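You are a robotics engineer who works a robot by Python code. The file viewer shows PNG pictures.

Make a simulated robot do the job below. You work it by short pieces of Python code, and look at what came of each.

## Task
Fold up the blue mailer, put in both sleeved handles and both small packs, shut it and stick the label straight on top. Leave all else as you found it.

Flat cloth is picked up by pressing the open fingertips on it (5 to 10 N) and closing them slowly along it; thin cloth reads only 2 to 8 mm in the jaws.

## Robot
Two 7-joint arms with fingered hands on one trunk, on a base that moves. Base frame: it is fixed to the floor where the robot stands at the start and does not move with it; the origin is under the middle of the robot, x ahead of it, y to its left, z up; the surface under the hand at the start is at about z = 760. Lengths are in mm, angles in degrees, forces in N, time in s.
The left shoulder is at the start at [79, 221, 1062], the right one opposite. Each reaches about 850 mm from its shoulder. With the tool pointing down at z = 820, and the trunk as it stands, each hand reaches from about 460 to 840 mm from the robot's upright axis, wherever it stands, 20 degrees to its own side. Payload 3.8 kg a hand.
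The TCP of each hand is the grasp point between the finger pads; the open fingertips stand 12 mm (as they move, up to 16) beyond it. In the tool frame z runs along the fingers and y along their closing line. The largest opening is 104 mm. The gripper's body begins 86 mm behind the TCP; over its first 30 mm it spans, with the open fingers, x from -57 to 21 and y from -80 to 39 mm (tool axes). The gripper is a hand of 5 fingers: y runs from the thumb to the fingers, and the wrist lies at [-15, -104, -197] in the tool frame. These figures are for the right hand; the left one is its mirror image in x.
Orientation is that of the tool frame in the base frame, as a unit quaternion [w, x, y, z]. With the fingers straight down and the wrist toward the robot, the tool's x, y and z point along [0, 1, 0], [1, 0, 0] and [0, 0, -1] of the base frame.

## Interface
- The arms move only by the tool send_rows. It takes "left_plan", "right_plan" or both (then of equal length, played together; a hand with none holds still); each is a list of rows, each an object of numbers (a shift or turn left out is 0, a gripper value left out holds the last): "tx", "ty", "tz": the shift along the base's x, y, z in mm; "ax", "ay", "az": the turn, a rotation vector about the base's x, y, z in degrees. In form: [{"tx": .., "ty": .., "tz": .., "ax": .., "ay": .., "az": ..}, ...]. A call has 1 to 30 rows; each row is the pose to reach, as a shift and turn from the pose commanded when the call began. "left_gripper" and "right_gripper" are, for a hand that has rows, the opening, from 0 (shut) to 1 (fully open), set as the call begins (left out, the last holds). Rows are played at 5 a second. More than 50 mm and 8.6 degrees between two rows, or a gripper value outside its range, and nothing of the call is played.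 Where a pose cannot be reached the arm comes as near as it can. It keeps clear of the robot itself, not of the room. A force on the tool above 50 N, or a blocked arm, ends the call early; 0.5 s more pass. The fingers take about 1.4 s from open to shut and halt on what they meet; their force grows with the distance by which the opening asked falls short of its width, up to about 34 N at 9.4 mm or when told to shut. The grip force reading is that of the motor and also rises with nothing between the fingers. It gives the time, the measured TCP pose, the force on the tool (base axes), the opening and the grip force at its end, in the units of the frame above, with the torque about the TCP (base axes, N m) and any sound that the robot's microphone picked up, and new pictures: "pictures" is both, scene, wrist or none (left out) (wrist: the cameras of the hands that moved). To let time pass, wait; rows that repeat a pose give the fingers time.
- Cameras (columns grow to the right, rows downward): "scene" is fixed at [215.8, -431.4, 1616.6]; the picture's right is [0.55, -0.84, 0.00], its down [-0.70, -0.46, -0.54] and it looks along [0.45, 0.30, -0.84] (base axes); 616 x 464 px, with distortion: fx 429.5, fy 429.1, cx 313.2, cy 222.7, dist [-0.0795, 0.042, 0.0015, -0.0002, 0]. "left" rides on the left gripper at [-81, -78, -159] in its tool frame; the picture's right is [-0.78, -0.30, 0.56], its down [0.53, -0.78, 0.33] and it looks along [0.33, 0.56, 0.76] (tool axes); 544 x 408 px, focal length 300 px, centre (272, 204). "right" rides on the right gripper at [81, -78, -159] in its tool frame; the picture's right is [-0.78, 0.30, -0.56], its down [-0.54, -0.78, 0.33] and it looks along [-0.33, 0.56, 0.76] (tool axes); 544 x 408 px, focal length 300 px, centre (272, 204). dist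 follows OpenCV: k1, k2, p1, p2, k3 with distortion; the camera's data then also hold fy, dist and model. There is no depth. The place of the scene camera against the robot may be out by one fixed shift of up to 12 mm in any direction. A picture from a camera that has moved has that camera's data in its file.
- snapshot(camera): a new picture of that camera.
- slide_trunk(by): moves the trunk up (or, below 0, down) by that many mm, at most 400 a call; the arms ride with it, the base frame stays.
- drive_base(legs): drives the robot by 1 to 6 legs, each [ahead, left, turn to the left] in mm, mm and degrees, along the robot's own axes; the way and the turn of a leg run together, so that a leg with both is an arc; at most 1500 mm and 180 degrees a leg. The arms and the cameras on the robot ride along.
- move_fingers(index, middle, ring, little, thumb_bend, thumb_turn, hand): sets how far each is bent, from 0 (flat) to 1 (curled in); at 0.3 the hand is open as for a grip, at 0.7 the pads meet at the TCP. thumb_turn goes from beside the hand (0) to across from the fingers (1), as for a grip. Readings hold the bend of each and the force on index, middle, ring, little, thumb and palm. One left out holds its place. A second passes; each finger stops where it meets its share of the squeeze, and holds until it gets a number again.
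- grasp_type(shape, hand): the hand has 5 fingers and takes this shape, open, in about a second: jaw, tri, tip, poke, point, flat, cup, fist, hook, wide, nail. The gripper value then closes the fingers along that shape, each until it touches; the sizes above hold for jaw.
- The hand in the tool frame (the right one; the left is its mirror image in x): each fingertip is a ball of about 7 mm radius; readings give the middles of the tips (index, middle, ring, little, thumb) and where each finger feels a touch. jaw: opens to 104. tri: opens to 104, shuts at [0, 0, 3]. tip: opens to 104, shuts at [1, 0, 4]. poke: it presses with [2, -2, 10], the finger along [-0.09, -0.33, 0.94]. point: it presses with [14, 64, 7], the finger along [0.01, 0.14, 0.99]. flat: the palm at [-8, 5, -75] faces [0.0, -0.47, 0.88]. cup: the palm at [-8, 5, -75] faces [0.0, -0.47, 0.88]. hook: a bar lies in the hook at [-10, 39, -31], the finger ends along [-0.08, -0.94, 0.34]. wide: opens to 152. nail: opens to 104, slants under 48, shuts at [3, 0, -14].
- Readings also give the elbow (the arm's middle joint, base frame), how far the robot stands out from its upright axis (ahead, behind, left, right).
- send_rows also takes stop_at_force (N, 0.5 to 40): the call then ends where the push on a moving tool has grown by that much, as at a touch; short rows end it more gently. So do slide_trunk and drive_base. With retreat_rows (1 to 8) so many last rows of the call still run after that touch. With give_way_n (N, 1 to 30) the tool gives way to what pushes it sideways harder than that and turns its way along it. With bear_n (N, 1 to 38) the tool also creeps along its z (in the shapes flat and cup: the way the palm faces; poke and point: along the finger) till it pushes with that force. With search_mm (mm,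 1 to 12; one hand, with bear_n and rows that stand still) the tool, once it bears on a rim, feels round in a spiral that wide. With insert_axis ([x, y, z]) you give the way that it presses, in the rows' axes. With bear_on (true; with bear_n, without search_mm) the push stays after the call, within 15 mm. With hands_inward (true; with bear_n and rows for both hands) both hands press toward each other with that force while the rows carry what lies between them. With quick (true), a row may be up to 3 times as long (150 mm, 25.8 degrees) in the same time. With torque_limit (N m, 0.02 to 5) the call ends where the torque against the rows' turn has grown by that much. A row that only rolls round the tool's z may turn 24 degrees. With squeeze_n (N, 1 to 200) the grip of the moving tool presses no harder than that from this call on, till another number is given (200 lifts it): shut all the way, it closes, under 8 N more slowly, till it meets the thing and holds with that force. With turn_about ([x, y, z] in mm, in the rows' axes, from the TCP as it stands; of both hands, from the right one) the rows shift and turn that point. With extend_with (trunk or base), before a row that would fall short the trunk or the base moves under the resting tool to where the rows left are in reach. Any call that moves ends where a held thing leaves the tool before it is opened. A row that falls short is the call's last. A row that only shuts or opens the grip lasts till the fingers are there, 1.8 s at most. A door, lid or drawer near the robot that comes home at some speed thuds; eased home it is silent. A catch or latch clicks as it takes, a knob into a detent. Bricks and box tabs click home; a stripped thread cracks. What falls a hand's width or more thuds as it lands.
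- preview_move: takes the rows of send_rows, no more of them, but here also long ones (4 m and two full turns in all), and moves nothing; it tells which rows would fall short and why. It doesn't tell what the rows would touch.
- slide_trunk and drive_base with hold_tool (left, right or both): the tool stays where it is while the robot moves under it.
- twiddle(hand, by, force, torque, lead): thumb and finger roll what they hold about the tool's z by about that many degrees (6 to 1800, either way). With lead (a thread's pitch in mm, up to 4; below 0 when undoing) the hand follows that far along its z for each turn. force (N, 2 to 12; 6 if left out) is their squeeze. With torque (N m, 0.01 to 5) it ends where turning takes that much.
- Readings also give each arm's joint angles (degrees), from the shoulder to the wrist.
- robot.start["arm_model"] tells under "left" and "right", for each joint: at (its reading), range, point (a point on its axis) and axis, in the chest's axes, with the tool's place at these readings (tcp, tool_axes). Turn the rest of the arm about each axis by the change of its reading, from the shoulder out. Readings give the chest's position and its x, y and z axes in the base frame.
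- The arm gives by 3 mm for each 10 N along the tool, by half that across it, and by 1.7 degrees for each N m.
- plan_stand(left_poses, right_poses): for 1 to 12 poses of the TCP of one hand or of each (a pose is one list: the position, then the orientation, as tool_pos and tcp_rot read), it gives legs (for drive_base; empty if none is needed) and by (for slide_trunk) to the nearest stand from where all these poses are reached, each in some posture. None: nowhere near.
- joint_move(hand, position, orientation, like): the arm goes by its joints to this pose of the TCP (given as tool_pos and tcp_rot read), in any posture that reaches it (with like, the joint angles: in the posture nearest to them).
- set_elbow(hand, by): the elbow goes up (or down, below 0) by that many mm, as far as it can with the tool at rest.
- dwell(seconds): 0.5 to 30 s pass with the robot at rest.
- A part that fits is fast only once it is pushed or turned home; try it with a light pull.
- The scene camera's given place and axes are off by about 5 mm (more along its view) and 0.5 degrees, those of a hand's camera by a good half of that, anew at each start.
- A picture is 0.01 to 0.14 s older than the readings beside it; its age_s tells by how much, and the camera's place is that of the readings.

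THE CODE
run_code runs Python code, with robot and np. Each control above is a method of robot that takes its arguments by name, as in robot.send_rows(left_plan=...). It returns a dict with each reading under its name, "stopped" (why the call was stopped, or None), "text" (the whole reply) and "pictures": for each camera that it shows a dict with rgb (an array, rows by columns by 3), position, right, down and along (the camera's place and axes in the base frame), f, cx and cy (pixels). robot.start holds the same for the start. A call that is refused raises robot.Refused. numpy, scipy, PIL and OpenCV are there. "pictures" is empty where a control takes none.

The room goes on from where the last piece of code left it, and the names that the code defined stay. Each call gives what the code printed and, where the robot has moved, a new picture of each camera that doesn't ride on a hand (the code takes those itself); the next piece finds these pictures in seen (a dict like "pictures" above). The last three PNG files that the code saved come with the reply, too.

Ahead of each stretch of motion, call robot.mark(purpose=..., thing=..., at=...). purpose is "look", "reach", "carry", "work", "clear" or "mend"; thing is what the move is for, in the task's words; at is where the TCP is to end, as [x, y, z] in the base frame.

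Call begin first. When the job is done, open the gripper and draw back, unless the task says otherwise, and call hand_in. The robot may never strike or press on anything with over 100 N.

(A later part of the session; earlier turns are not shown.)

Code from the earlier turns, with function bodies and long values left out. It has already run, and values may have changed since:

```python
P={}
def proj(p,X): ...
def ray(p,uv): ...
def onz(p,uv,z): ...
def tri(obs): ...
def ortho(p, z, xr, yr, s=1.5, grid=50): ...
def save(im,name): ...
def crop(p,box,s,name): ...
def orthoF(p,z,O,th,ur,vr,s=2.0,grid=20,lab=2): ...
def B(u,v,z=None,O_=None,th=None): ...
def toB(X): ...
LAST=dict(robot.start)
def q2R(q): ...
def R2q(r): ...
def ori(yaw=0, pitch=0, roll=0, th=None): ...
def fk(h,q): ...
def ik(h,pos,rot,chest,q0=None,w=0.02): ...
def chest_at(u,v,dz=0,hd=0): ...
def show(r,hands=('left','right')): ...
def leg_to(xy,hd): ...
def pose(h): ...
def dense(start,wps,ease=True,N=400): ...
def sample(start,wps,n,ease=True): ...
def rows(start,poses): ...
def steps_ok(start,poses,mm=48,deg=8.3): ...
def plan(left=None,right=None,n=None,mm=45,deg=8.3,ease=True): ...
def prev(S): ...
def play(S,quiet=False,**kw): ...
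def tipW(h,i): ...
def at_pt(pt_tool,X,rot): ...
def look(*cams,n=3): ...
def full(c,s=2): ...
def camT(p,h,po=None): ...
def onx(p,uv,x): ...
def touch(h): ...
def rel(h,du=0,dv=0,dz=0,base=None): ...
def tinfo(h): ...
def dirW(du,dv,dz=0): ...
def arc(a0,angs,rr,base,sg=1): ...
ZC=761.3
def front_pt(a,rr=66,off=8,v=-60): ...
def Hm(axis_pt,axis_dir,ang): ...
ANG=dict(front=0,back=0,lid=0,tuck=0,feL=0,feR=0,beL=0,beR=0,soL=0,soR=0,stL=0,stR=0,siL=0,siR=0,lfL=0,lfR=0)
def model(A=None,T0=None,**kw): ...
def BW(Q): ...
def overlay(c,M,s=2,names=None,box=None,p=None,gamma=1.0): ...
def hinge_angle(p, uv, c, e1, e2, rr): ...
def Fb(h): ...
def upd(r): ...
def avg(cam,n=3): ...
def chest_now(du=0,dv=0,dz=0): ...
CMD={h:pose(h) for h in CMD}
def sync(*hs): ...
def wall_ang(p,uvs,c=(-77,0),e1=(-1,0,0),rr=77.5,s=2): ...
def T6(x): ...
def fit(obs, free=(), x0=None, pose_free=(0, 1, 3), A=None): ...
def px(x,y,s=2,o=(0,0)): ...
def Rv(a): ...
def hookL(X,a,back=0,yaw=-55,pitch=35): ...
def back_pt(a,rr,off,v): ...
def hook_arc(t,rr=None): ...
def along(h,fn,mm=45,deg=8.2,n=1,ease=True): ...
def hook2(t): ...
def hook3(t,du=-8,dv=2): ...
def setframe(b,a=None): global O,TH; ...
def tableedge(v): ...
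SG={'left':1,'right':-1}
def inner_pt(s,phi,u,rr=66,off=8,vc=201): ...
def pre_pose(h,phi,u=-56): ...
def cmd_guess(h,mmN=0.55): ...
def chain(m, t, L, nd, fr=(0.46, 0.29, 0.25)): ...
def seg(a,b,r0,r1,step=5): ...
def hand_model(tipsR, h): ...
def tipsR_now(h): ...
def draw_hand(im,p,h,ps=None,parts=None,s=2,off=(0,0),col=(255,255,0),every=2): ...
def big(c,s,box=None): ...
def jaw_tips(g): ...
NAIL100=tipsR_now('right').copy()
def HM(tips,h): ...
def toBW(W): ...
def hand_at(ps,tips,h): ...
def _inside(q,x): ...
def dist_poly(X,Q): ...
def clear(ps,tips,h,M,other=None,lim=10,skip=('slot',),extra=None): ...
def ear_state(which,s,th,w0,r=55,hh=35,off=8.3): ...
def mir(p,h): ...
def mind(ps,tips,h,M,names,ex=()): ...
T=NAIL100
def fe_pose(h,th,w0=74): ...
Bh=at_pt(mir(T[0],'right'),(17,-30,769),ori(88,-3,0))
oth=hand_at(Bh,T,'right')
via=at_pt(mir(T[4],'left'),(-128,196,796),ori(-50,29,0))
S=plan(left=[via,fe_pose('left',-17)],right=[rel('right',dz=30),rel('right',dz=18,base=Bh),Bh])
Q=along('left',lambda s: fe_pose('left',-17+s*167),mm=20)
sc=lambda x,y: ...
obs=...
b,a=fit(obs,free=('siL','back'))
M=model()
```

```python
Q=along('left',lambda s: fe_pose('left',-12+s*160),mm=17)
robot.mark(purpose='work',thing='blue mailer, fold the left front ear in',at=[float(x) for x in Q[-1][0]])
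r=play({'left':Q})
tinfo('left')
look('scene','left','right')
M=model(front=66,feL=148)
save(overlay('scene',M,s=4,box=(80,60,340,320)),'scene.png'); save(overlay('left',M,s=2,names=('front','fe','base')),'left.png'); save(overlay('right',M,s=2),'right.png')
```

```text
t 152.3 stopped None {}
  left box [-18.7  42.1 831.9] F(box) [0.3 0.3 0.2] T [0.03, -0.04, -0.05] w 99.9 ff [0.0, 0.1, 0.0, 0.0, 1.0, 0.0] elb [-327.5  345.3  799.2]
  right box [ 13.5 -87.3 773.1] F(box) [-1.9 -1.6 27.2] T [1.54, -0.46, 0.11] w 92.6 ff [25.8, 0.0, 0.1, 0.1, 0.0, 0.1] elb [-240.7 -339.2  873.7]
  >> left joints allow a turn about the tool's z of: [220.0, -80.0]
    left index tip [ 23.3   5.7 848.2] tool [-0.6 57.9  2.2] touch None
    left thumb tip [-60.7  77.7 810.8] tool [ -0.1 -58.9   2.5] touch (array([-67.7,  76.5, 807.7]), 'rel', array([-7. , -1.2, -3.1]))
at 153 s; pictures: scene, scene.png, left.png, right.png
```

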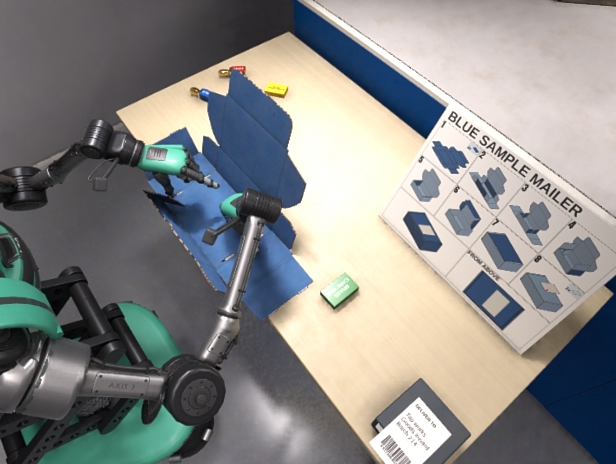

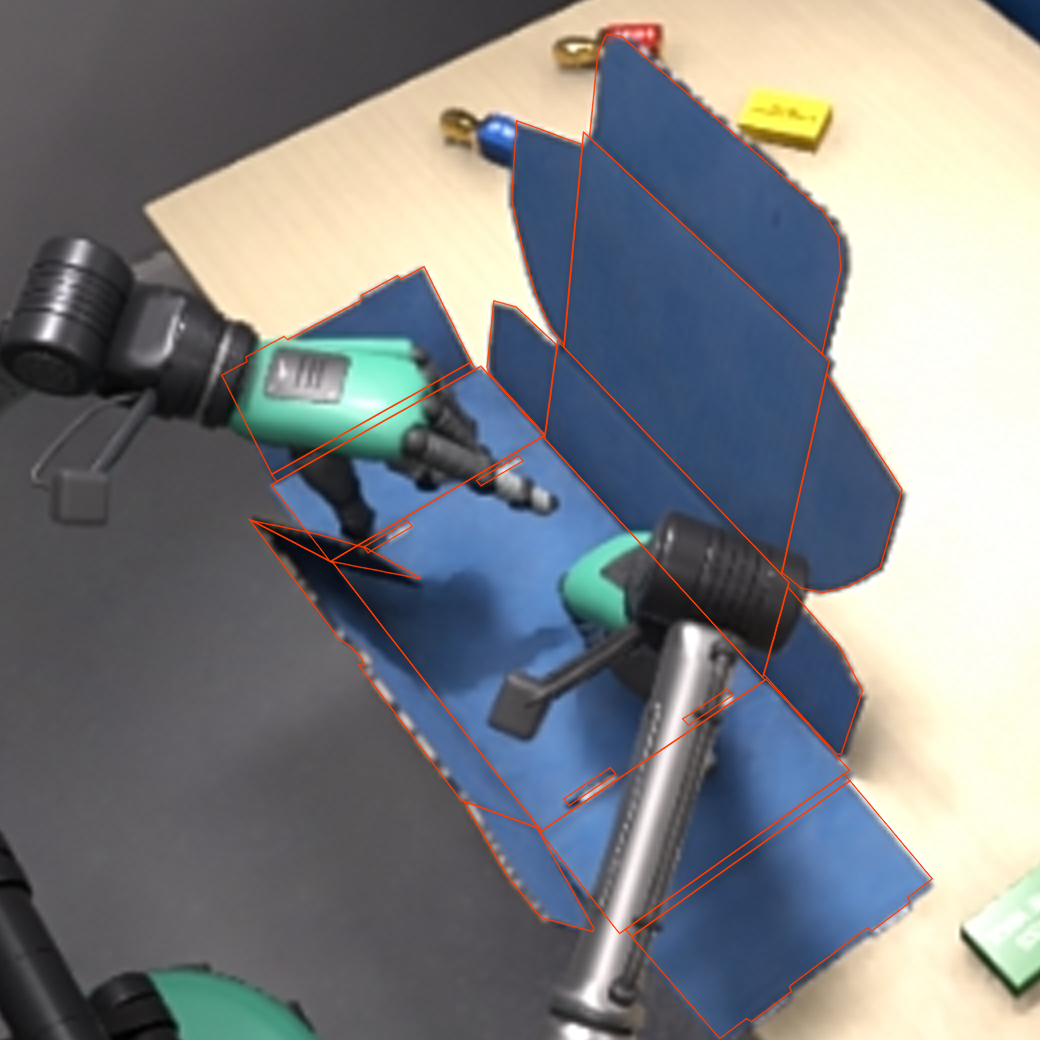

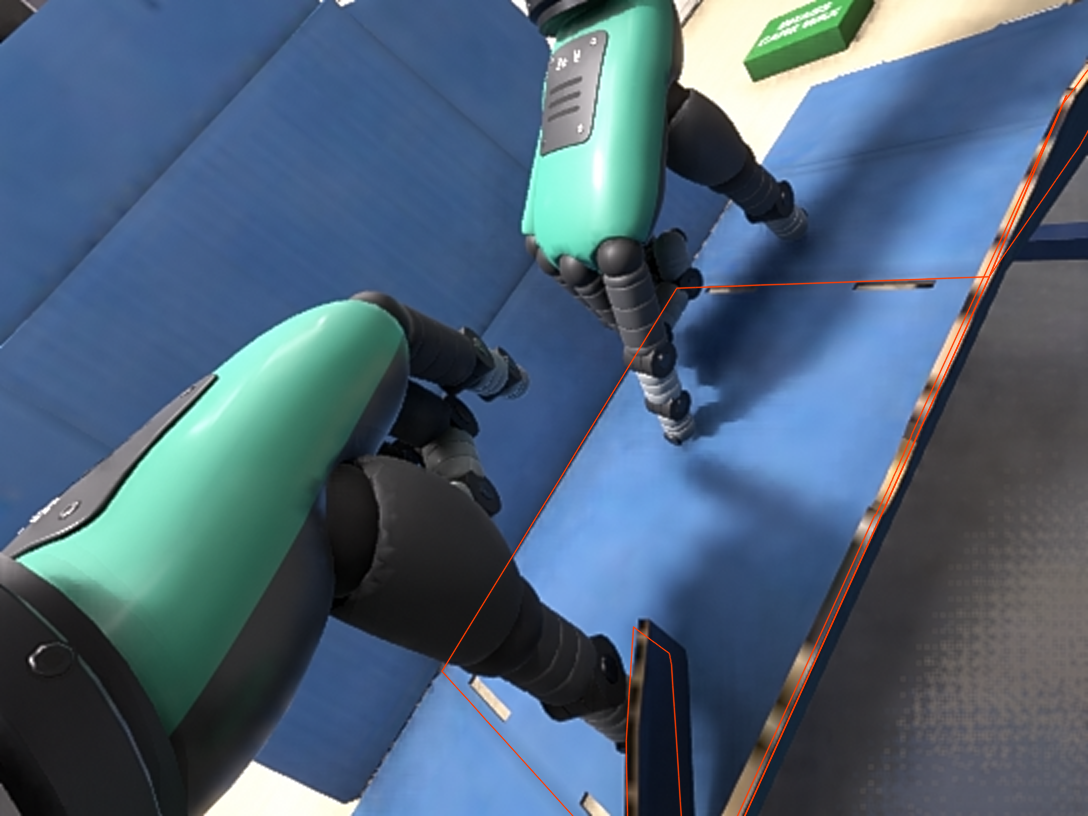

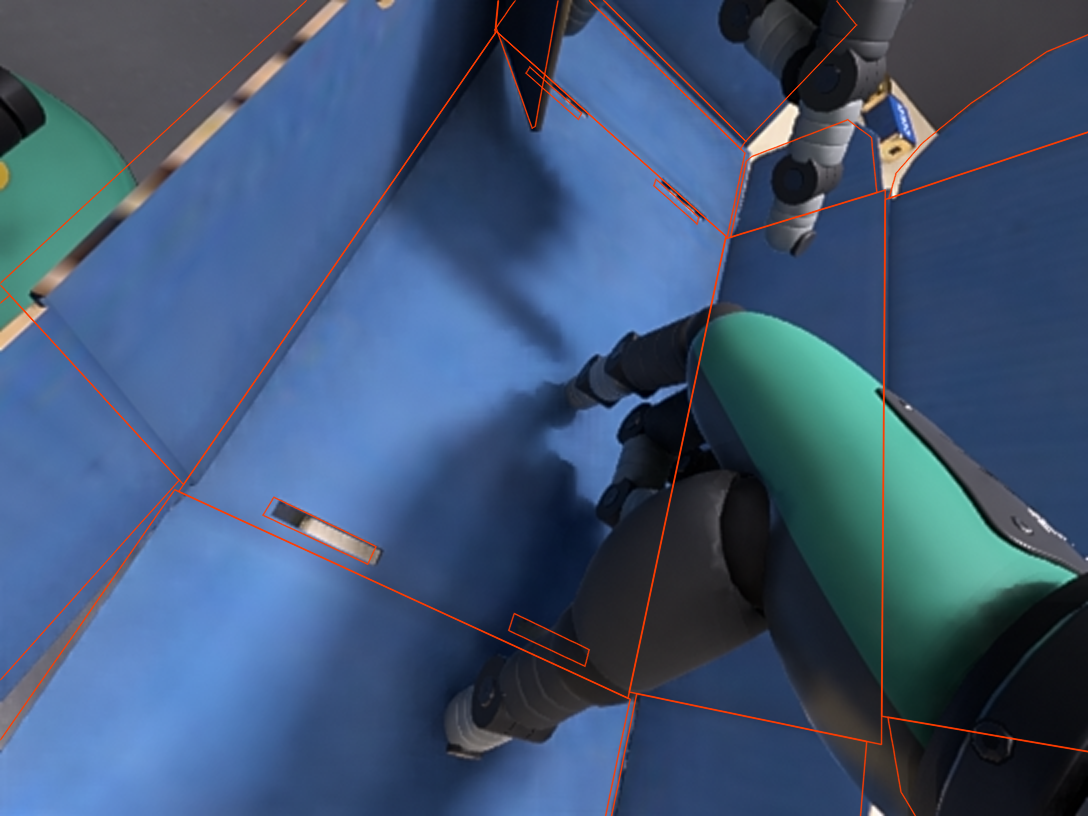

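```python
def be_pose(h,th,w0=71,r=55,hh=47):
    s=SG[h]; w,X=ear_state('b',s,th,w0,r=r,hh=hh)
    yaw=np.interp(th,[0,45,90,155],[-8,-4,-10,-24]); pitch=np.interp(th,[0,45,155],[-6,-2,2]); roll=np.interp(th,[0,45,110],[-10,-8,0])
    return at_pt(mir(T[0],h),X,ori(s*yaw,pitch,s*roll))
oth=hand_at(pose('right'),T,'right')
hk=be_pose('left',-7)
w1=fe_pose('left',125); w1=(w1[0],ori(-36,16,-2))
w2=at_pt(mir(T[4],'left'),(-44,128,818),ori(-24,13,-5))
w3=at_pt(mir(T[0],'left'),(84,166,846),ori(-11,10,-10))
w4=at_pt(mir(T[0],'left'),(108,173,839),ori(-8,6,-11))
S=plan(left=[w1,w2,w3,w4,hk],mm=28)
M=model(feL=80)
for a in S['left']: print(toB(a[0]+a[1].apply(mir(T[0],'left'))).round(0),toB(a[0]+a[1].apply(mir(T[4],'left'))).round(0),clear(a,T,'left',M,oth))
for th in (0,10,25,45,70,90,120,140,153):
    w,X=ear_state('b',1,th,71,r=55,hh=47); a=be_pose('left',th); print(th,round(w),X.round(0),toB(a[0]+a[1].apply(mir(T[4],'left'))).round(0),clear(a,T,'left',model(back=w,feL=80,beL=th),oth))
prev({'left':S['left']+[be_pose('left',th) for th in range(0,154,17)]})
```

```text
[ 33.  11. 851.] [-56.  81. 815.] 
[ 41.  22. 852.] [-51.  89. 819.] 
[ 48.  37. 851.] [-48.  98. 819.] 
[ 54.  53. 848.] [-47. 109. 818.] feL:thumb 8
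[ 59.  73. 846.] [-45. 121. 818.] feL:thumb -4
[ 65.  96. 845.] [-43. 137. 819.] feL:thumb -0
[ 71. 126. 846.] [-40. 159. 821.] 
[ 78. 154. 846.] [-36. 179. 824.] 
[ 89. 168. 845.] [-26. 186. 826.] 
[108. 173. 838.] [ -9. 188. 826.] beL:index 7 lfL:index 10
[108. 173. 830.] [ -9. 189. 825.] beL:index 1
[108. 172. 820.] [-10. 190. 822.] beL:index -1
[107. 172. 810.] [-10. 190. 817.] beL:index -2 siL:little 4
[106. 172. 802.] [-11. 191. 813.] beL:index -3 siL:little -1
0 75 [ 97. 173. 805.] [-19. 192. 816.] beL:index -6 siL:little -1
10 80 [ 84. 174. 808.] [-33. 190. 818.] beL:index -4 siL:little 2
25 86 [ 65. 171. 809.] [-53. 185. 816.] beL:index -2 siL:little 5
45 85 [ 48. 163. 811.] [-70. 172. 815.] beL:index -2
70 76 [ 40. 145. 818.] [-77. 160. 820.] beL:index -3
90 71 [ 40. 126. 824.] [-76. 147. 824.] beL:index -1
120 63 [ 52.  98. 826.] [-62. 132. 824.] feL:thumb -5 beL:index 0
140 60 [ 65.  81. 823.] [-46. 124. 819.] feL:thumb -6 beL:index 0
153 58 [ 74.  73. 818.] [-34. 121. 814.] feL:thumb -1 beL:index 0
preview 24 rows: every row is in reach
left fingertips at the last pose, as now bent (base frame): [[654.0, 123.0, 818.0], [611.0, 171.0, 865.0], [619.0, 185.0, 873.0], [626.0, 195.0, 880.0], [562.0, 201.0, 817.0]]
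at 155 s; pictures: scene
```

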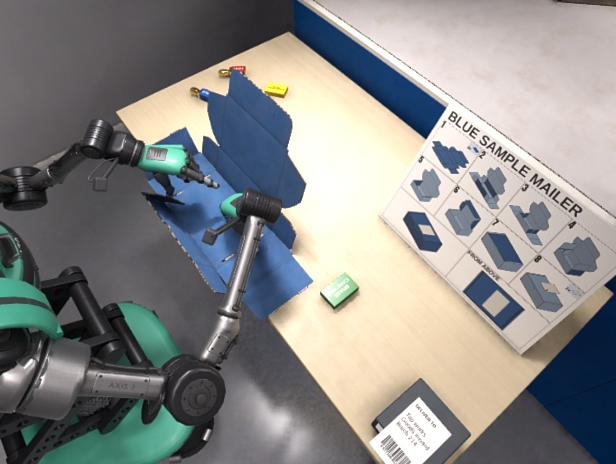

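```python
def be_pose(h,th,w0=71,r=54):
    s=SG[h]; hh=np.interp(th,[0,30,90],[53,50,44]); w,X=ear_state('b',s,th,w0,r=r,hh=hh)
    yaw=np.interp(th,[0,45,90,155],[-8,-4,-10,-24]); pitch=np.interp(th,[0,45,155],[-6,-2,2]); roll=np.interp(th,[0,45,110],[-10,-8,0])
    return at_pt(mir(T[0],h),X,ori(s*yaw,pitch,s*roll))
hk=be_pose('left',-7)
S=plan(left=[w1,w2,w3,w4,hk],mm=28)
robot.mark(purpose='reach',thing='blue mailer, left back ear',at=[float(x) for x in hk[0]])
r=play(S)
tinfo('left')
look('scene','left','right')
M=model(feL=80)
save(overlay('scene',M,s=4,box=(80,60,340,320)),'scene.png'); save(overlay('left',M,s=2,names=('front','fe','base','be','si')),'left.png'); save(overlay('right',M,s=2),'right.png')
```

```text
t 158.0 stopped None {}
  left box [ 49.3 183.  814.7] F(box) [0.2 0.8 0.3] T [0.0, -0.05, 0.03] w 98.8 ff [0.6, 0.0, 0.1, 0.1, 0.0, 0.0] elb [-275.7  348.3  825.8]
  right box [ 13.4 -87.4 773. ] F(box) [-1.6 -1.3 25.5] T [1.54, -0.42, 0.12] w 92.3 ff [25.6, 0.1, 0.0, 0.0, 0.1, 0.0] elb [-243.9 -339.7  876.4]
  >> left joints allow a turn about the tool's z of: [190.0, -40.0]
    left index tip [107.5 173.6 807.2] tool [ 0.  59.4  1.8] touch (array([ 95.5, 172.6, 825. ]), 'rel', array([-11.9,  -1. ,  17.8]))
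    left thumb tip [ -9.9 191.9 818.5] tool [  0.1 -59.9   2. ] touch None
at 159 s; pictures: scene, scene.png, left.png, right.png
```

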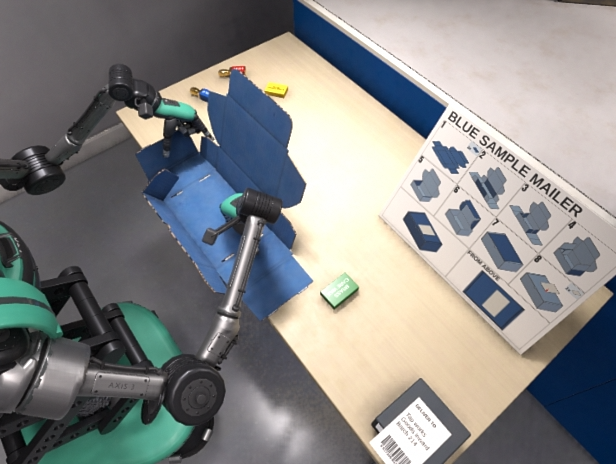

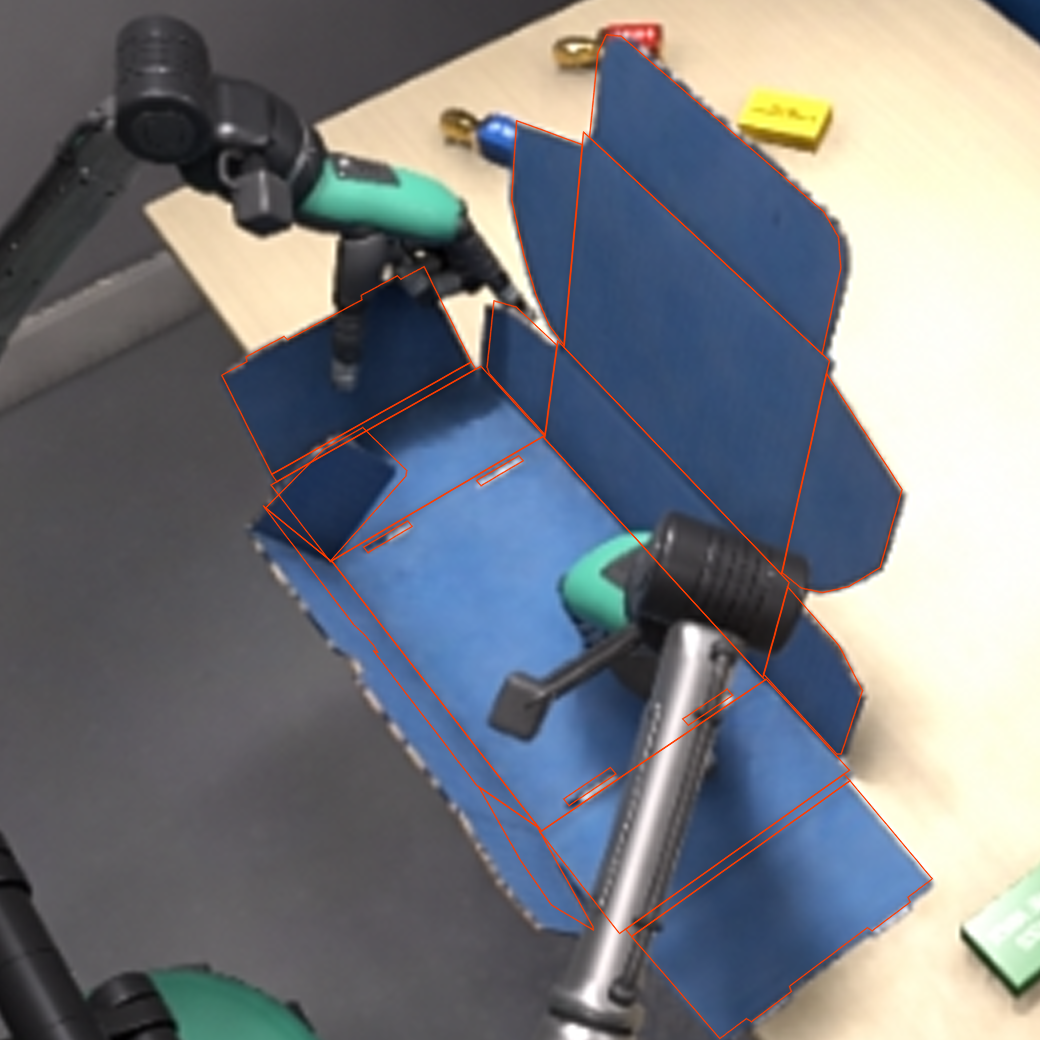

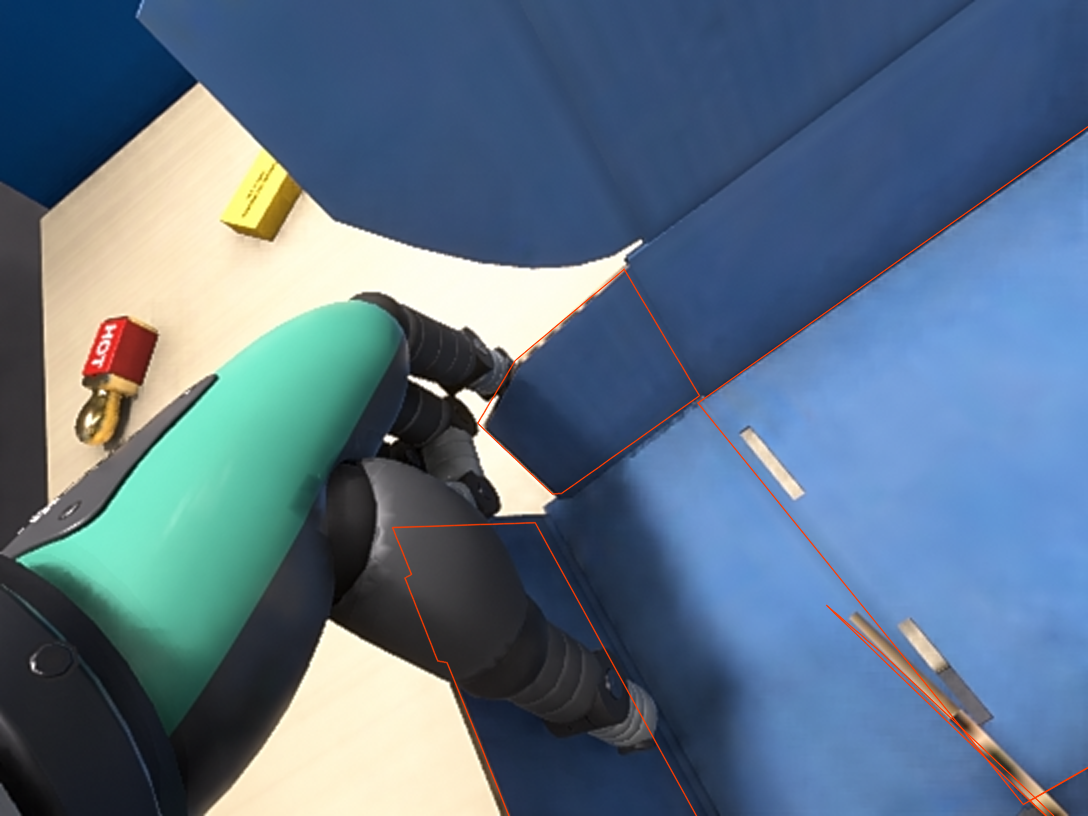

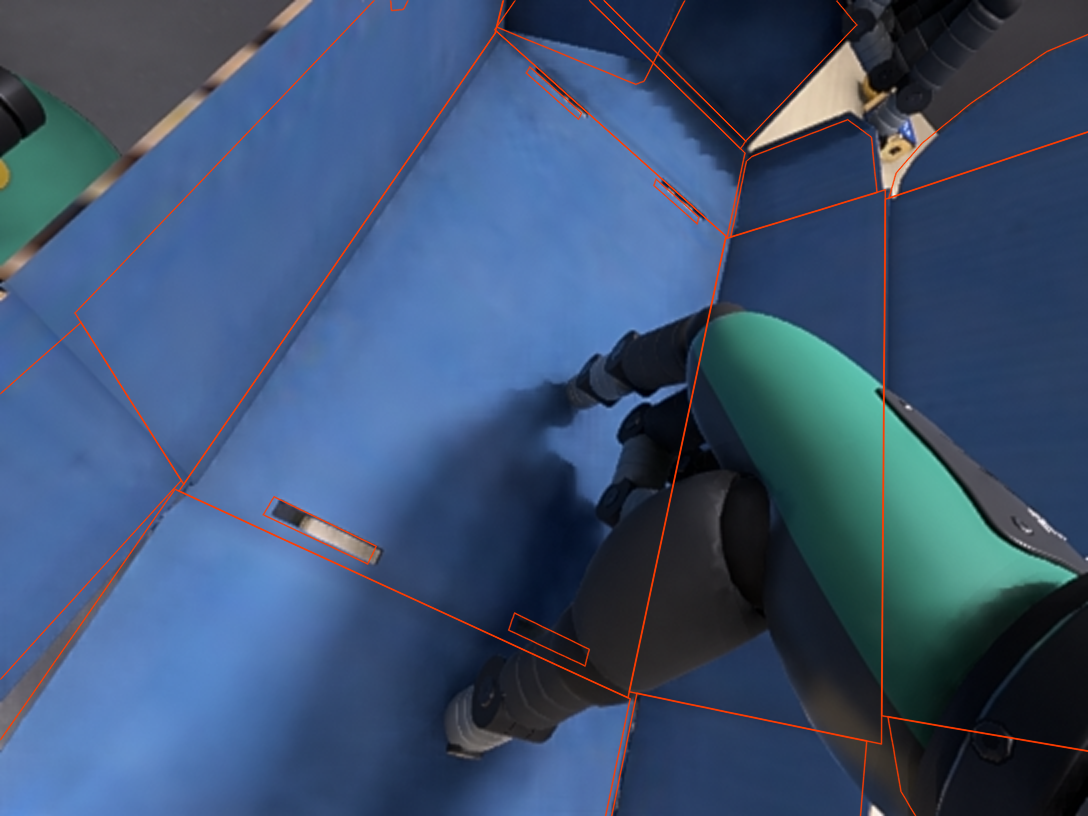

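```python
ANG.update(front=64,feL=80)
def be_pose(h,th,w0=73,r=55):
    s=SG[h]; hh=np.interp(th,[0,30,90,140],[53,50,38,24]); w,X=ear_state('b',s,th,w0,r=r,hh=hh)
    yaw=np.interp(th,[0,45,90,155],[-8,-4,-8,-20]); pitch=np.interp(th,[0,45,155],[-6,-3,-6]); roll=np.interp(th,[0,45,110],[-10,-8,-6])
    return at_pt(mir(T[0],h),X,ori(s*yaw,pitch,s*roll))
ok=True
for th in (0,10,25,45,70,90,120,140,154):
    hh=np.interp(th,[0,30,90,140],[53,50,38,24]); w,X=ear_state('b',1,th,73,r=55,hh=hh); a=be_pose('left',th); print(th,round(w),X.round(0),toB(a[0]+a[1].apply(mir(T[4],'left'))).round(0),clear(a,T,'left',model(back=w,beL=th),oth))
Q=along('left',lambda s: be_pose('left',-5+s*159),mm=18); prev({'left':Q})
```

```text
0 78 [ 96. 173. 811.] [-20. 192. 823.] beL:index -4 siL:little 6
10 83 [ 82. 174. 813.] [-35. 190. 823.] beL:index -2 siL:little 7
25 89 [ 62. 171. 812.] [-55. 185. 820.] beL:index -1 siL:little 8
45 87 [ 46. 163. 810.] [-71. 172. 816.] beL:index -2
70 78 [ 38. 145. 813.] [-79. 159. 820.] beL:index -2
90 73 [ 36. 126. 814.] [-81. 144. 822.] feL:thumb 8 beL:index -1
120 68 [ 40.  98. 808.] [-74. 127. 818.] feL:thumb -10 beL:index 0
140 67 [ 48.  81. 800.] [-64. 118. 810.] feL:thumb -2 beL:index 0
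154 66 [ 58.  72. 796.] [-53. 114. 808.] feL:thumb 3 beL:index 0
preview 13 rows: every row is in reach
left fingertips at the last pose, as now bent (base frame): [[638.0, 127.0, 796.0], [601.0, 173.0, 850.0], [609.0, 187.0, 856.0], [617.0, 198.0, 862.0], [544.0, 198.0, 808.0]]
at 161 s; pictures: scene
```

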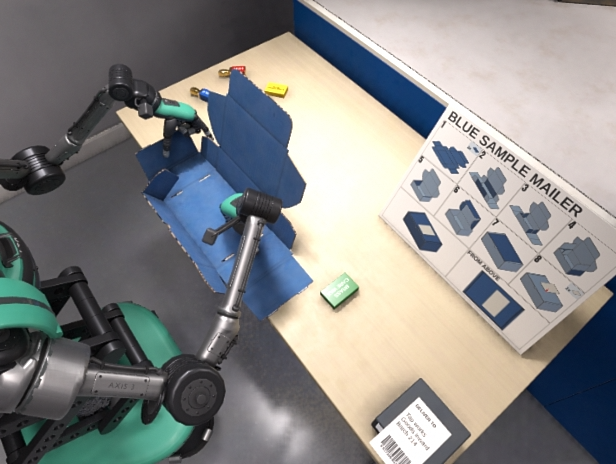

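```python
robot.mark(purpose='work',thing='blue mailer, fold the left back ear in',at=[float(x) for x in Q[-1][0]])
r=play({'left':Q})
tinfo('left')
look('scene','left','right')
M=model(back=66,beL=154,feL=100)
save(overlay('scene',M,s=4,box=(80,60,340,320)),'scene.png'); save(overlay('left',M,s=2,names=('front','fe','base','be','back')),'left.png'); save(overlay('right',M,s=2),'right.png')
```

```text
t 163.5 stopped None {}
  left box [  2.6  95.3 804.8] F(box) [-1.5  1.3  0.4] T [0.01, 0.03, -0.05] w 90.2 ff [0.8, 0.0, 0.0, 0.0, 0.2, 0.0] elb [-275.   320.7  816.8]
  right box [ 13.4 -87.3 773.1] F(box) [-1.5 -0.7 25. ] T [1.54, -0.43, 0.14] w 92.2 ff [25.5, 0.0, 0.0, 0.0, 0.0, 0.1] elb [-243.9 -339.7  876.4]
  >> left joints allow a turn about the tool's z of: [200.0, -40.0]
    left index tip [ 48.3  76.8 796. ] tool [-1.2 49.9  4.2] touch (array([ 51.6,  71.3, 789.1]), 'rel', array([ 3.3, -5.5, -6.8]))
    left thumb tip [-52.6 115.6 809.7] tool [  0.1 -59.    0.8] touch (array([-54.7, 107.7, 807.6]), 'rel', array([-2.1, -7.9, -2. ]))
at 164 s; pictures: scene, scene.png, left.png, right.png
```

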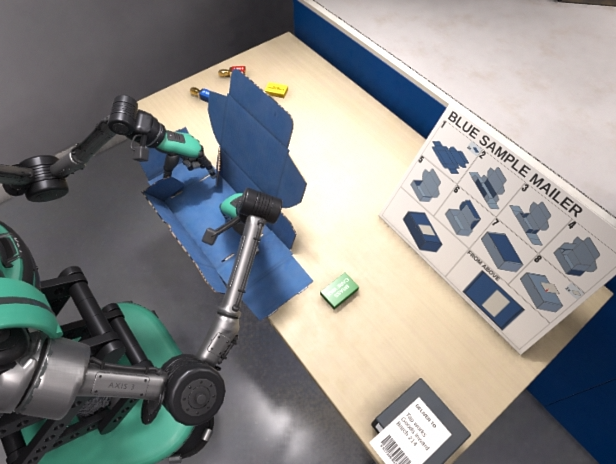

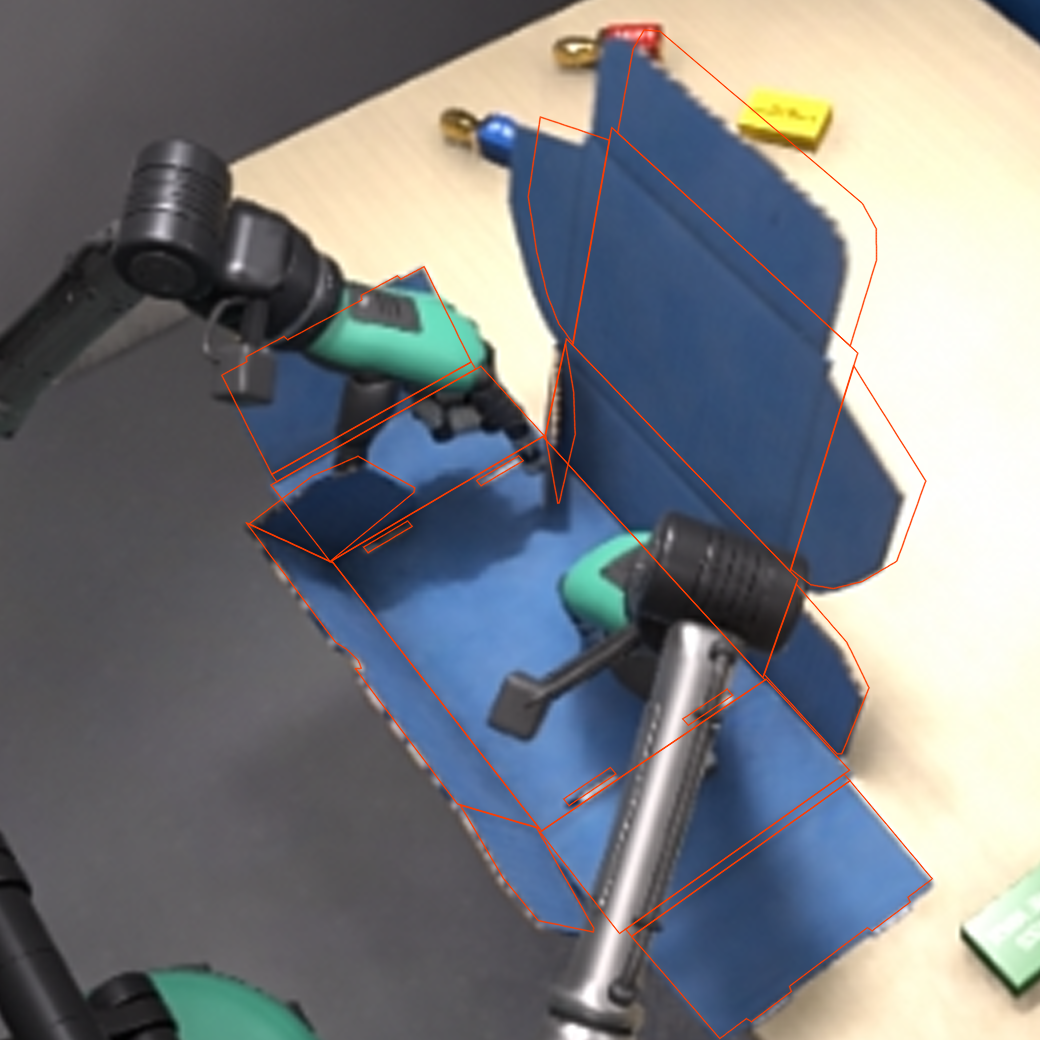

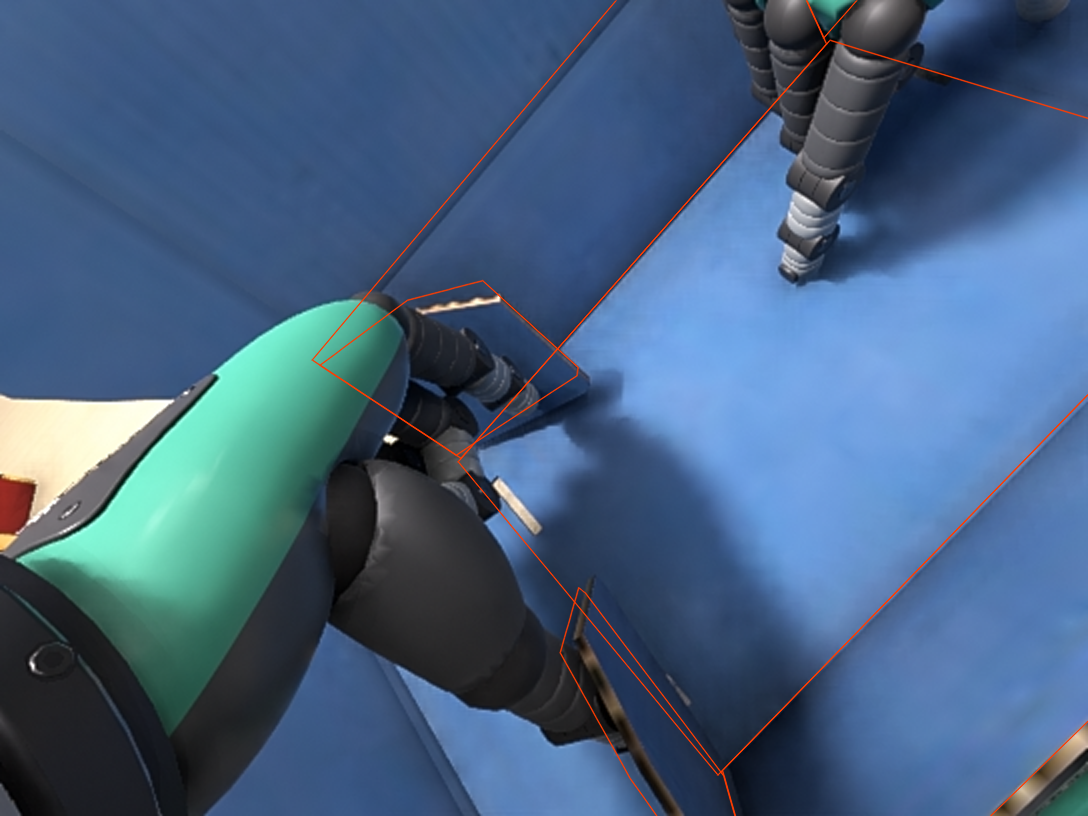

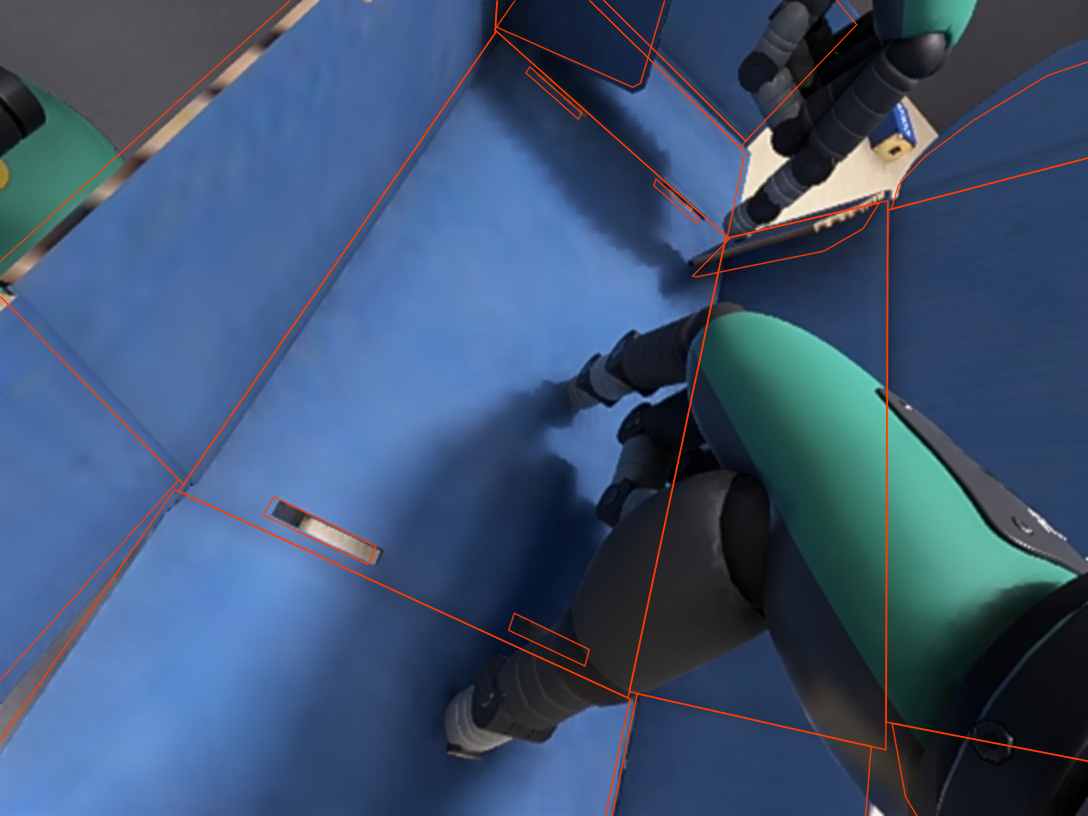

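```python
obs=[(P['left'],'beL',3,px(502,299)),(P['left'],'beL',2,px(590,382)),(P['right'],'beL',2,px(690,262)),(P['scene'],'lfR',5,sc(904,496)),(P['left'],'feL',3,px(578,636)),(P['left'],'feL',2,px(594,577)),(P['right'],'feR',0,px(176,496)),(P['right'],'front',1+0,px(176,496))]
A=dict(ANG);A.update(beL=150,feL=100)
b,a=fit(obs[:6],free=('back','beL','feL','front'),pose_free=(),A=A)
```

```text
pose [0. 0. 0. 0. 0. 0.] {'back': np.float64(72.0), 'beL': np.float64(149.7), 'feL': np.float64(104.5), 'front': np.float64(64.4)} res [[-3.6, 1.1], [-2.7, -0.1], [-2.6, 1.5], [-2.5, -1.2], [0.3, -0.1], [-0.8, -0.5]]
at 164 s; pictures: none, as the robot has not moved
```

```python
ANG.update(front=64.4,back=72,feL=80,beL=80)
J1=jaw_tips(1.0)
def wall_pt(s,al,u,r,off):
    a=np.radians(al); return np.array([u,s*(120+r*np.cos(a)+off*np.sin(a)),ZC+r*np.sin(a)-off*np.cos(a)])
def thumb_on(h,al,u,r,rot,tips,M=None,gap=0):
    s=SG[h]; sn='L' if s>0 else 'R'; M=M or model(**{'so'+sn:al}); lo,hi=5,45
    for _ in range(12):
        off=(lo+hi)/2; ps=at_pt(mir(tips[4],h),wall_pt(s,al,u,r,off),rot); Q=hand_at(ps,tips,h)['thumb']
        a=np.radians(al); n=np.array([0,-s*np.sin(a),np.cos(a)])
        d=min((dist_poly(Q[:,:3],M[k+sn])-Q[:,3]-0.8).min() for k in('so','st'))
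        if d<gap: lo=off
        else: hi=off
    return ps,off
ch=chest_now(); qL=LAST['left_joint angles']
for yaw,pitch in ((-35,58),(-50,55),(-50,65),(-65,55),(-65,62),(-76,55)):
    for u,r in ((-60,64),):
        ps,off=thumb_on('left',0,u,r,ori(yaw,pitch,0),J1,gap=4)
        q,e1,e2=ik('left',ps[0],ps[1],ch,qL)
        print(yaw,pitch,'off',round(off),clear(ps,J1,'left',model(),lim=14),'| ik',q.round(0),round(e1,1))
```

```text
-35 58 off 43 feL:index 10 soL:thumb 4 stL:thumb 7 siL:palmring -12 table:thumb 13 | ik [-17.  46.  -9. 123.  15.  16.  17.] 0.0
-50 55 off 45 feL:index -8 soL:thumb 2 stL:thumb 4 siL:palmring -13 table:thumb 13 | ik [ -2.  65. -23. 117.  18.  26.  28.] 0.0
-50 65 off 36 feL:index 2 soL:thumb 4 stL:thumb 6 siL:ring -5 table:thumb 13 | ik [ -7.  59. -19. 113.  15.  37.  28.] 0.0
-65 55 off 45 feL:index -8 soL:thumb 5 stL:thumb 4 siL:palmmiddle -12 table:thumb 13 | ik [  8.  -9.  27. 108.  87. -92. -81.] 0.0
-65 62 off 37 feL:index -7 soL:thumb 5 stL:thumb 4 siL:palmmiddle -12 table:thumb 13 | ik [ 10. -12.  31. 106.  91. -96. -83.] 0.0
-76 55 off 43 feL:middle -8 soL:thumb 6 stL:thumb 4 siL:palmring -13 table:thumb 13 | ik [  14.   -5.   26.  102.   89. -101.  -80.] 0.0
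at 164 s; pictures: none, as the robot has not moved
```

```python
M0=model()
def tab_d(ps,tips,h):
    A=np.vstack(list(hand_at(ps,tips,h).values())); e0,e1=tableedge(0),tableedge(270); ue=e0+(e1-e0)*A[:,1]/270
    return (np.hypot(np.maximum(ue-A[:,0],0),np.maximum(A[:,2]-760.7,0))-A[:,3]).min()
res=[]
for yaw in (-15,-25,-35,-45):
  for pitch in (60,70,80):
    for roll in (0,15,-15):
      for u,r in ((-62,56),(-62,68)):
        ps,off=thumb_on('left',0,u,r,ori(yaw,pitch,roll),J1,M=M0,gap=3)
        d=[mind(ps,J1,'left',M0,[n]) for n in('siL','feL','front')]+[tab_d(ps,J1,'left')]
        res.append((round(min(d),1),yaw,pitch,roll,u,r,round(off),np.round(d),ps))
res.sort(key=lambda x:-x[0])
for x in res[:20]:
    q,e1,e2=ik('left',x[-1][0],x[-1][1],ch,[-17,46,-9,123,15,16,17]); print(x[:-1],q.round(0),round(e1,1))
```

```text
(np.float64(13.5), -15, 80, 0, -62, 56, 21, array([14., 30., 51., 14.])) [-23.  18.  -9. 119.  12.  38.  -3.] 0.0
(np.float64(13.4), -25, 80, 0, -62, 56, 21, array([13., 28., 55., 14.])) [-21.  29.  -9. 117.  13.  40.   5.] 0.0
(np.float64(13.0), -15, 80, 15, -62, 68, 20, array([13., 13., 35., 15.])) [-24.  22.  -8. 120.   6.  37. -10.] 0.0
(np.float64(11.3), -15, 80, 0, -62, 68, 21, array([11., 41., 63., 15.])) [-24.  19.  -7. 119.  13.  39.  -2.] 0.0
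(np.float64(11.1), -35, 80, 0, -62, 56, 23, array([11., 26., 56., 14.])) [-17.  38. -11. 113.  13.  44.  14.] 0.0
(np.float64(10.6), -25, 80, 15, -62, 68, 20, array([11., 14., 40., 15.])) [-21.  32.  -8. 118.   7.  41.  -1.] 0.0
(np.float64(10.3), -15, 70, 0, -62, 56, 26, array([10., 23., 48., 14.])) [-25.  17.  -7. 125.  10.  23.  -2.] 0.0
(np.float64(9.2), -25, 80, 0, -62, 68, 21, array([ 9., 39., 66., 15.])) [-21.  30.  -8. 117.  14.  41.   7.] 0.0
(np.float64(8.6), -35, 80, 15, -62, 68, 21, array([ 9., 15., 43., 15.])) [-17.  41. -10. 114.   7.  46.   7.] 0.0
(np.float64(7.9), -35, 80, 0, -62, 68, 22, array([ 8., 37., 67., 15.])) [-17.  39. -10. 113.  14.  46.  15.] 0.0
(np.float64(7.6), -45, 80, 15, -62, 56, 22, array([11.,  8., 34., 14.])) [-11.  47. -15. 110.   5.  52.  15.] 0.0
(np.float64(7.3), -45, 80, 15, -62, 68, 21, array([ 7., 19., 43., 15.])) [-12.  48. -13. 109.   6.  53.  15.] 0.0
(np.float64(6.6), -25, 70, 0, -62, 56, 27, array([ 7., 17., 54., 14.])) [-22.  30.  -7. 123.  13.  26.   7.] 0.0
(np.float64(6.3), -45, 80, 0, -62, 68, 22, array([ 6., 36., 68., 15.])) [-12.  47. -13. 109.  12.  51.  25.] 0.0
(np.float64(6.2), -25, 70, 0, -62, 68, 27, array([ 6., 29., 65., 15.])) [-23.  31.  -6. 122.  14.  27.   8.] 0.0
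(np.float64(5.9), -15, 70, 15, -62, 68, 25, array([13.,  6., 32., 15.])) [-25.  19.  -6. 126.   3.  22.  -9.] 0.0
(np.float64(5.8), -15, 70, 0, -62, 68, 26, array([ 6., 35., 60., 15.])) [-25.  18.  -5. 125.  11.  24.  -0.] 0.0
(np.float64(5.4), -45, 80, 0, -62, 56, 24, array([ 5., 24., 57., 14.])) [-11.  46. -15. 109.  11.  50.  24.] 0.0
(np.float64(5.2), -35, 70, 0, -62, 68, 28, array([ 5., 23., 68., 15.])) [-19.  43.  -8. 119.  15.  32.  16.] 0.0
(np.float64(5.1), -45, 70, 0, -62, 68, 28, array([ 5., 19., 68., 15.])) [-13.  52. -12. 114.  13.  39.  25.] 0.0
at 164 s; pictures: none, as the robot has not moved
```

```python
TJ=mir(J1[4],'left')
hookW,off=thumb_on('left',0,-61,57,ori(-32,78,0),J1,M=M0,gap=4)
w1=be_pose('left',128); w1=(w1[0],ori(-20,-2,-5))
w2=at_pt(TJ,(-64,160,814),ori(-22,8,-4))
w3=at_pt(TJ,(-84,178,812),ori(-27,28,-2))
w4=at_pt(TJ,(-102,188,788),ori(-30,56,0))
w5=at_pt(TJ,(-100,192,748),ori(-32,76,0))
S=plan(left=[w1,w2,w3,w4,w5],mm=30)
for a in S['left']: print(toB(a[0]+a[1].apply(mir(T[0],'left'))).round(0),toB(a[0]+a[1].apply(TJ)).round(0),clear(a,T,'left',M0,oth,lim=12))
print('jaw',clear(w5,J1,'left',M0,lim=20),'| hook',toB(hookW[0]+hookW[1].apply(TJ)),clear(hookW,J1,'left',M0,lim=20))
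def raise_pose(h,al,g=1.0):
    s=SG[h]; tips=jaw_tips(g)
    yaw=np.interp(al,[0,35,87],[-32,-38,-84]); pitch=np.interp(al,[0,40,87],[78,76,58]); u=np.interp(al,[0,35,87],[-61,-58,-24]); r=np.interp(al,[0,87],[57,60])
    return thumb_on(h,al,u,r,ori(s*yaw,pitch,0),tips)[0]
RP={al:raise_pose('left',al) for al in (0,10,20,30,40,50,60,70,80,87)}
for al,a in RP.items(): print(al,toB(a[0]+a[1].apply(TJ)).round(0),clear(a,J1,'left',model(soL=al),oth,lim=14))
prev({'left':S['left']+[hookW]+list(RP.values())})
```

```text
[ 41.  86. 808.] [-70. 127. 812.] feL:thumb -10 beL:ring 1
[ 44. 104. 820.] [-67. 146. 814.] feL:thumb 6 beL:middle 7
[ 45. 118. 833.] [-64. 162. 814.] beL:index 1
[ 36. 124. 847.] [-68. 169. 815.] beL:index 0
[ 20. 129. 861.] [-78. 175. 815.] 
[  5. 134. 870.] [-86. 179. 809.] 
[-11. 140. 877.] [-93. 183. 802.] 
[-27. 146. 882.] [-99. 185. 796.] 
[-41. 153. 886.] [-102.  187.  790.] 
[-53. 159. 886.] [-102.  189.  782.] 
[-63. 166. 879.] [-102.  190.  770.] 
[-70. 172. 871.] [-101.  191.  758.] 
[-76. 176. 863.] [-100.  192.  748.] 
jaw soL:thumb 17 | hook [-61.  177.  736.3] soL:thumb 4 stL:thumb 9 siL:ring 9 table:thumb 13
0 [-61. 177. 741.] soL:thumb -0 stL:thumb 6 siL:thumb 11 table:thumb 13
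10 [-60. 180. 752.] soL:thumb 0 stL:thumb 4 siL:little 6 table:thumb 13
20 [-59. 180. 765.] soL:thumb 0 stL:thumb 3 siL:ring 4 table:thumb 12
30 [-58. 177. 778.] soL:thumb -0 stL:thumb 2 siL:middle 3
40 [-55. 171. 791.] soL:thumb 0 stL:thumb 0 siL:thumb 4
50 [-48. 164. 801.] soL:thumb -0 stL:thumb 2 siL:thumb 5
60 [-42. 157. 808.] soL:thumb -0 stL:thumb 5 siL:thumb 9
70 [-35. 148. 814.] feL:thumb 11 soL:thumb -0 stL:thumb 7 siL:thumb 12
80 [-29. 139. 819.] feL:thumb 0 soL:thumb -0 stL:thumb 9 siL:thumb 14
87 [-24. 131. 821.] feL:thumb -6 soL:thumb -0 stL:thumb 10
preview 24 rows: left hand would fall short: row 6, 7, 8, 9, 10, 11, 12 (row 6: joint 4 at its end (1 is at the shoulder); short by 12.0 mm and 6.0 degrees; another posture of the arm reaches the last pose; with extend_with the robot looks for a place from which the rows are in reach)
left fingertips at the last pose, as now bent (base frame): [[566.0, 148.0, 911.0], [588.0, 217.0, 894.0], [605.0, 222.0, 896.0], [618.0, 226.0, 898.0], [575.0, 205.0, 824.0]]
at 166 s; pictures: scene
```

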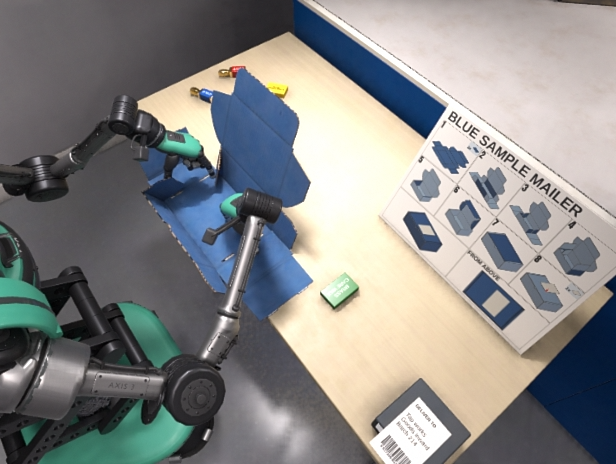

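```python
w1=be_pose('left',125); w1=(w1[0]+[0,0,4],ori(-24,2,-5))
w2=at_pt(TJ,(-62,168,820),ori(-32,16,-4))
w3=at_pt(TJ,(-78,182,816),ori(-48,36,-2))
w4=at_pt(TJ,(-96,196,784),ori(-52,60,0))
w5=at_pt(TJ,(-94,196,744),ori(-42,77,0))
S=plan(left=[w1,w2,w3,w4,w5],mm=30)
r=prev({'left':S['left']+[hookW]+list(RP.values())})
for a in S['left']: print(toB(a[0]+a[1].apply(mir(T[0],'left'))).round(0),toB(a[0]+a[1].apply(TJ)).round(0),clear(a,T,'left',M0,None,lim=12))
print('jaw',clear(w5,J1,'left',M0,lim=20))
```

```text
preview 26 rows: every row is in reach
left fingertips at the last pose, as now bent (base frame): [[566.0, 148.0, 913.0], [588.0, 217.0, 894.0], [605.0, 222.0, 896.0], [618.0, 226.0, 898.0], [577.0, 207.0, 820.0]]
[ 47.  78. 806.] [-63. 122. 811.] feL:thumb -7 beL:little 4
[ 39.  85. 817.] [-69. 133. 813.] feL:thumb -7 beL:ring 7
[ 38.  95. 831.] [-67. 147. 817.] feL:thumb 8
[ 37. 106. 846.] [-64. 163. 820.] 
[ 33. 110. 858.] [-61. 171. 820.] 
[ 20. 110. 870.] [-65. 175. 820.] 
[  3. 110. 880.] [-73. 179. 819.] 
[-15. 113. 887.] [-79. 182. 815.] 
[-31. 123. 890.] [-87. 186. 806.] 
[-47. 136. 889.] [-93. 192. 796.] 
[-59. 148. 887.] [-96. 196. 785.] 
[-64. 157. 882.] [-97. 197. 775.] siL:little 7
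[-69. 166. 875.] [-97. 197. 764.] soL:thumb 10 siL:ring 7
[-72. 173. 867.] [-96. 196. 753.] soL:thumb 11 siL:ring 9
[-75. 178. 860.] [-94. 196. 744.] siL:ring 10
jaw soL:thumb 15 stL:thumb 18 siL:little 16
at 168 s; pictures: scene
```

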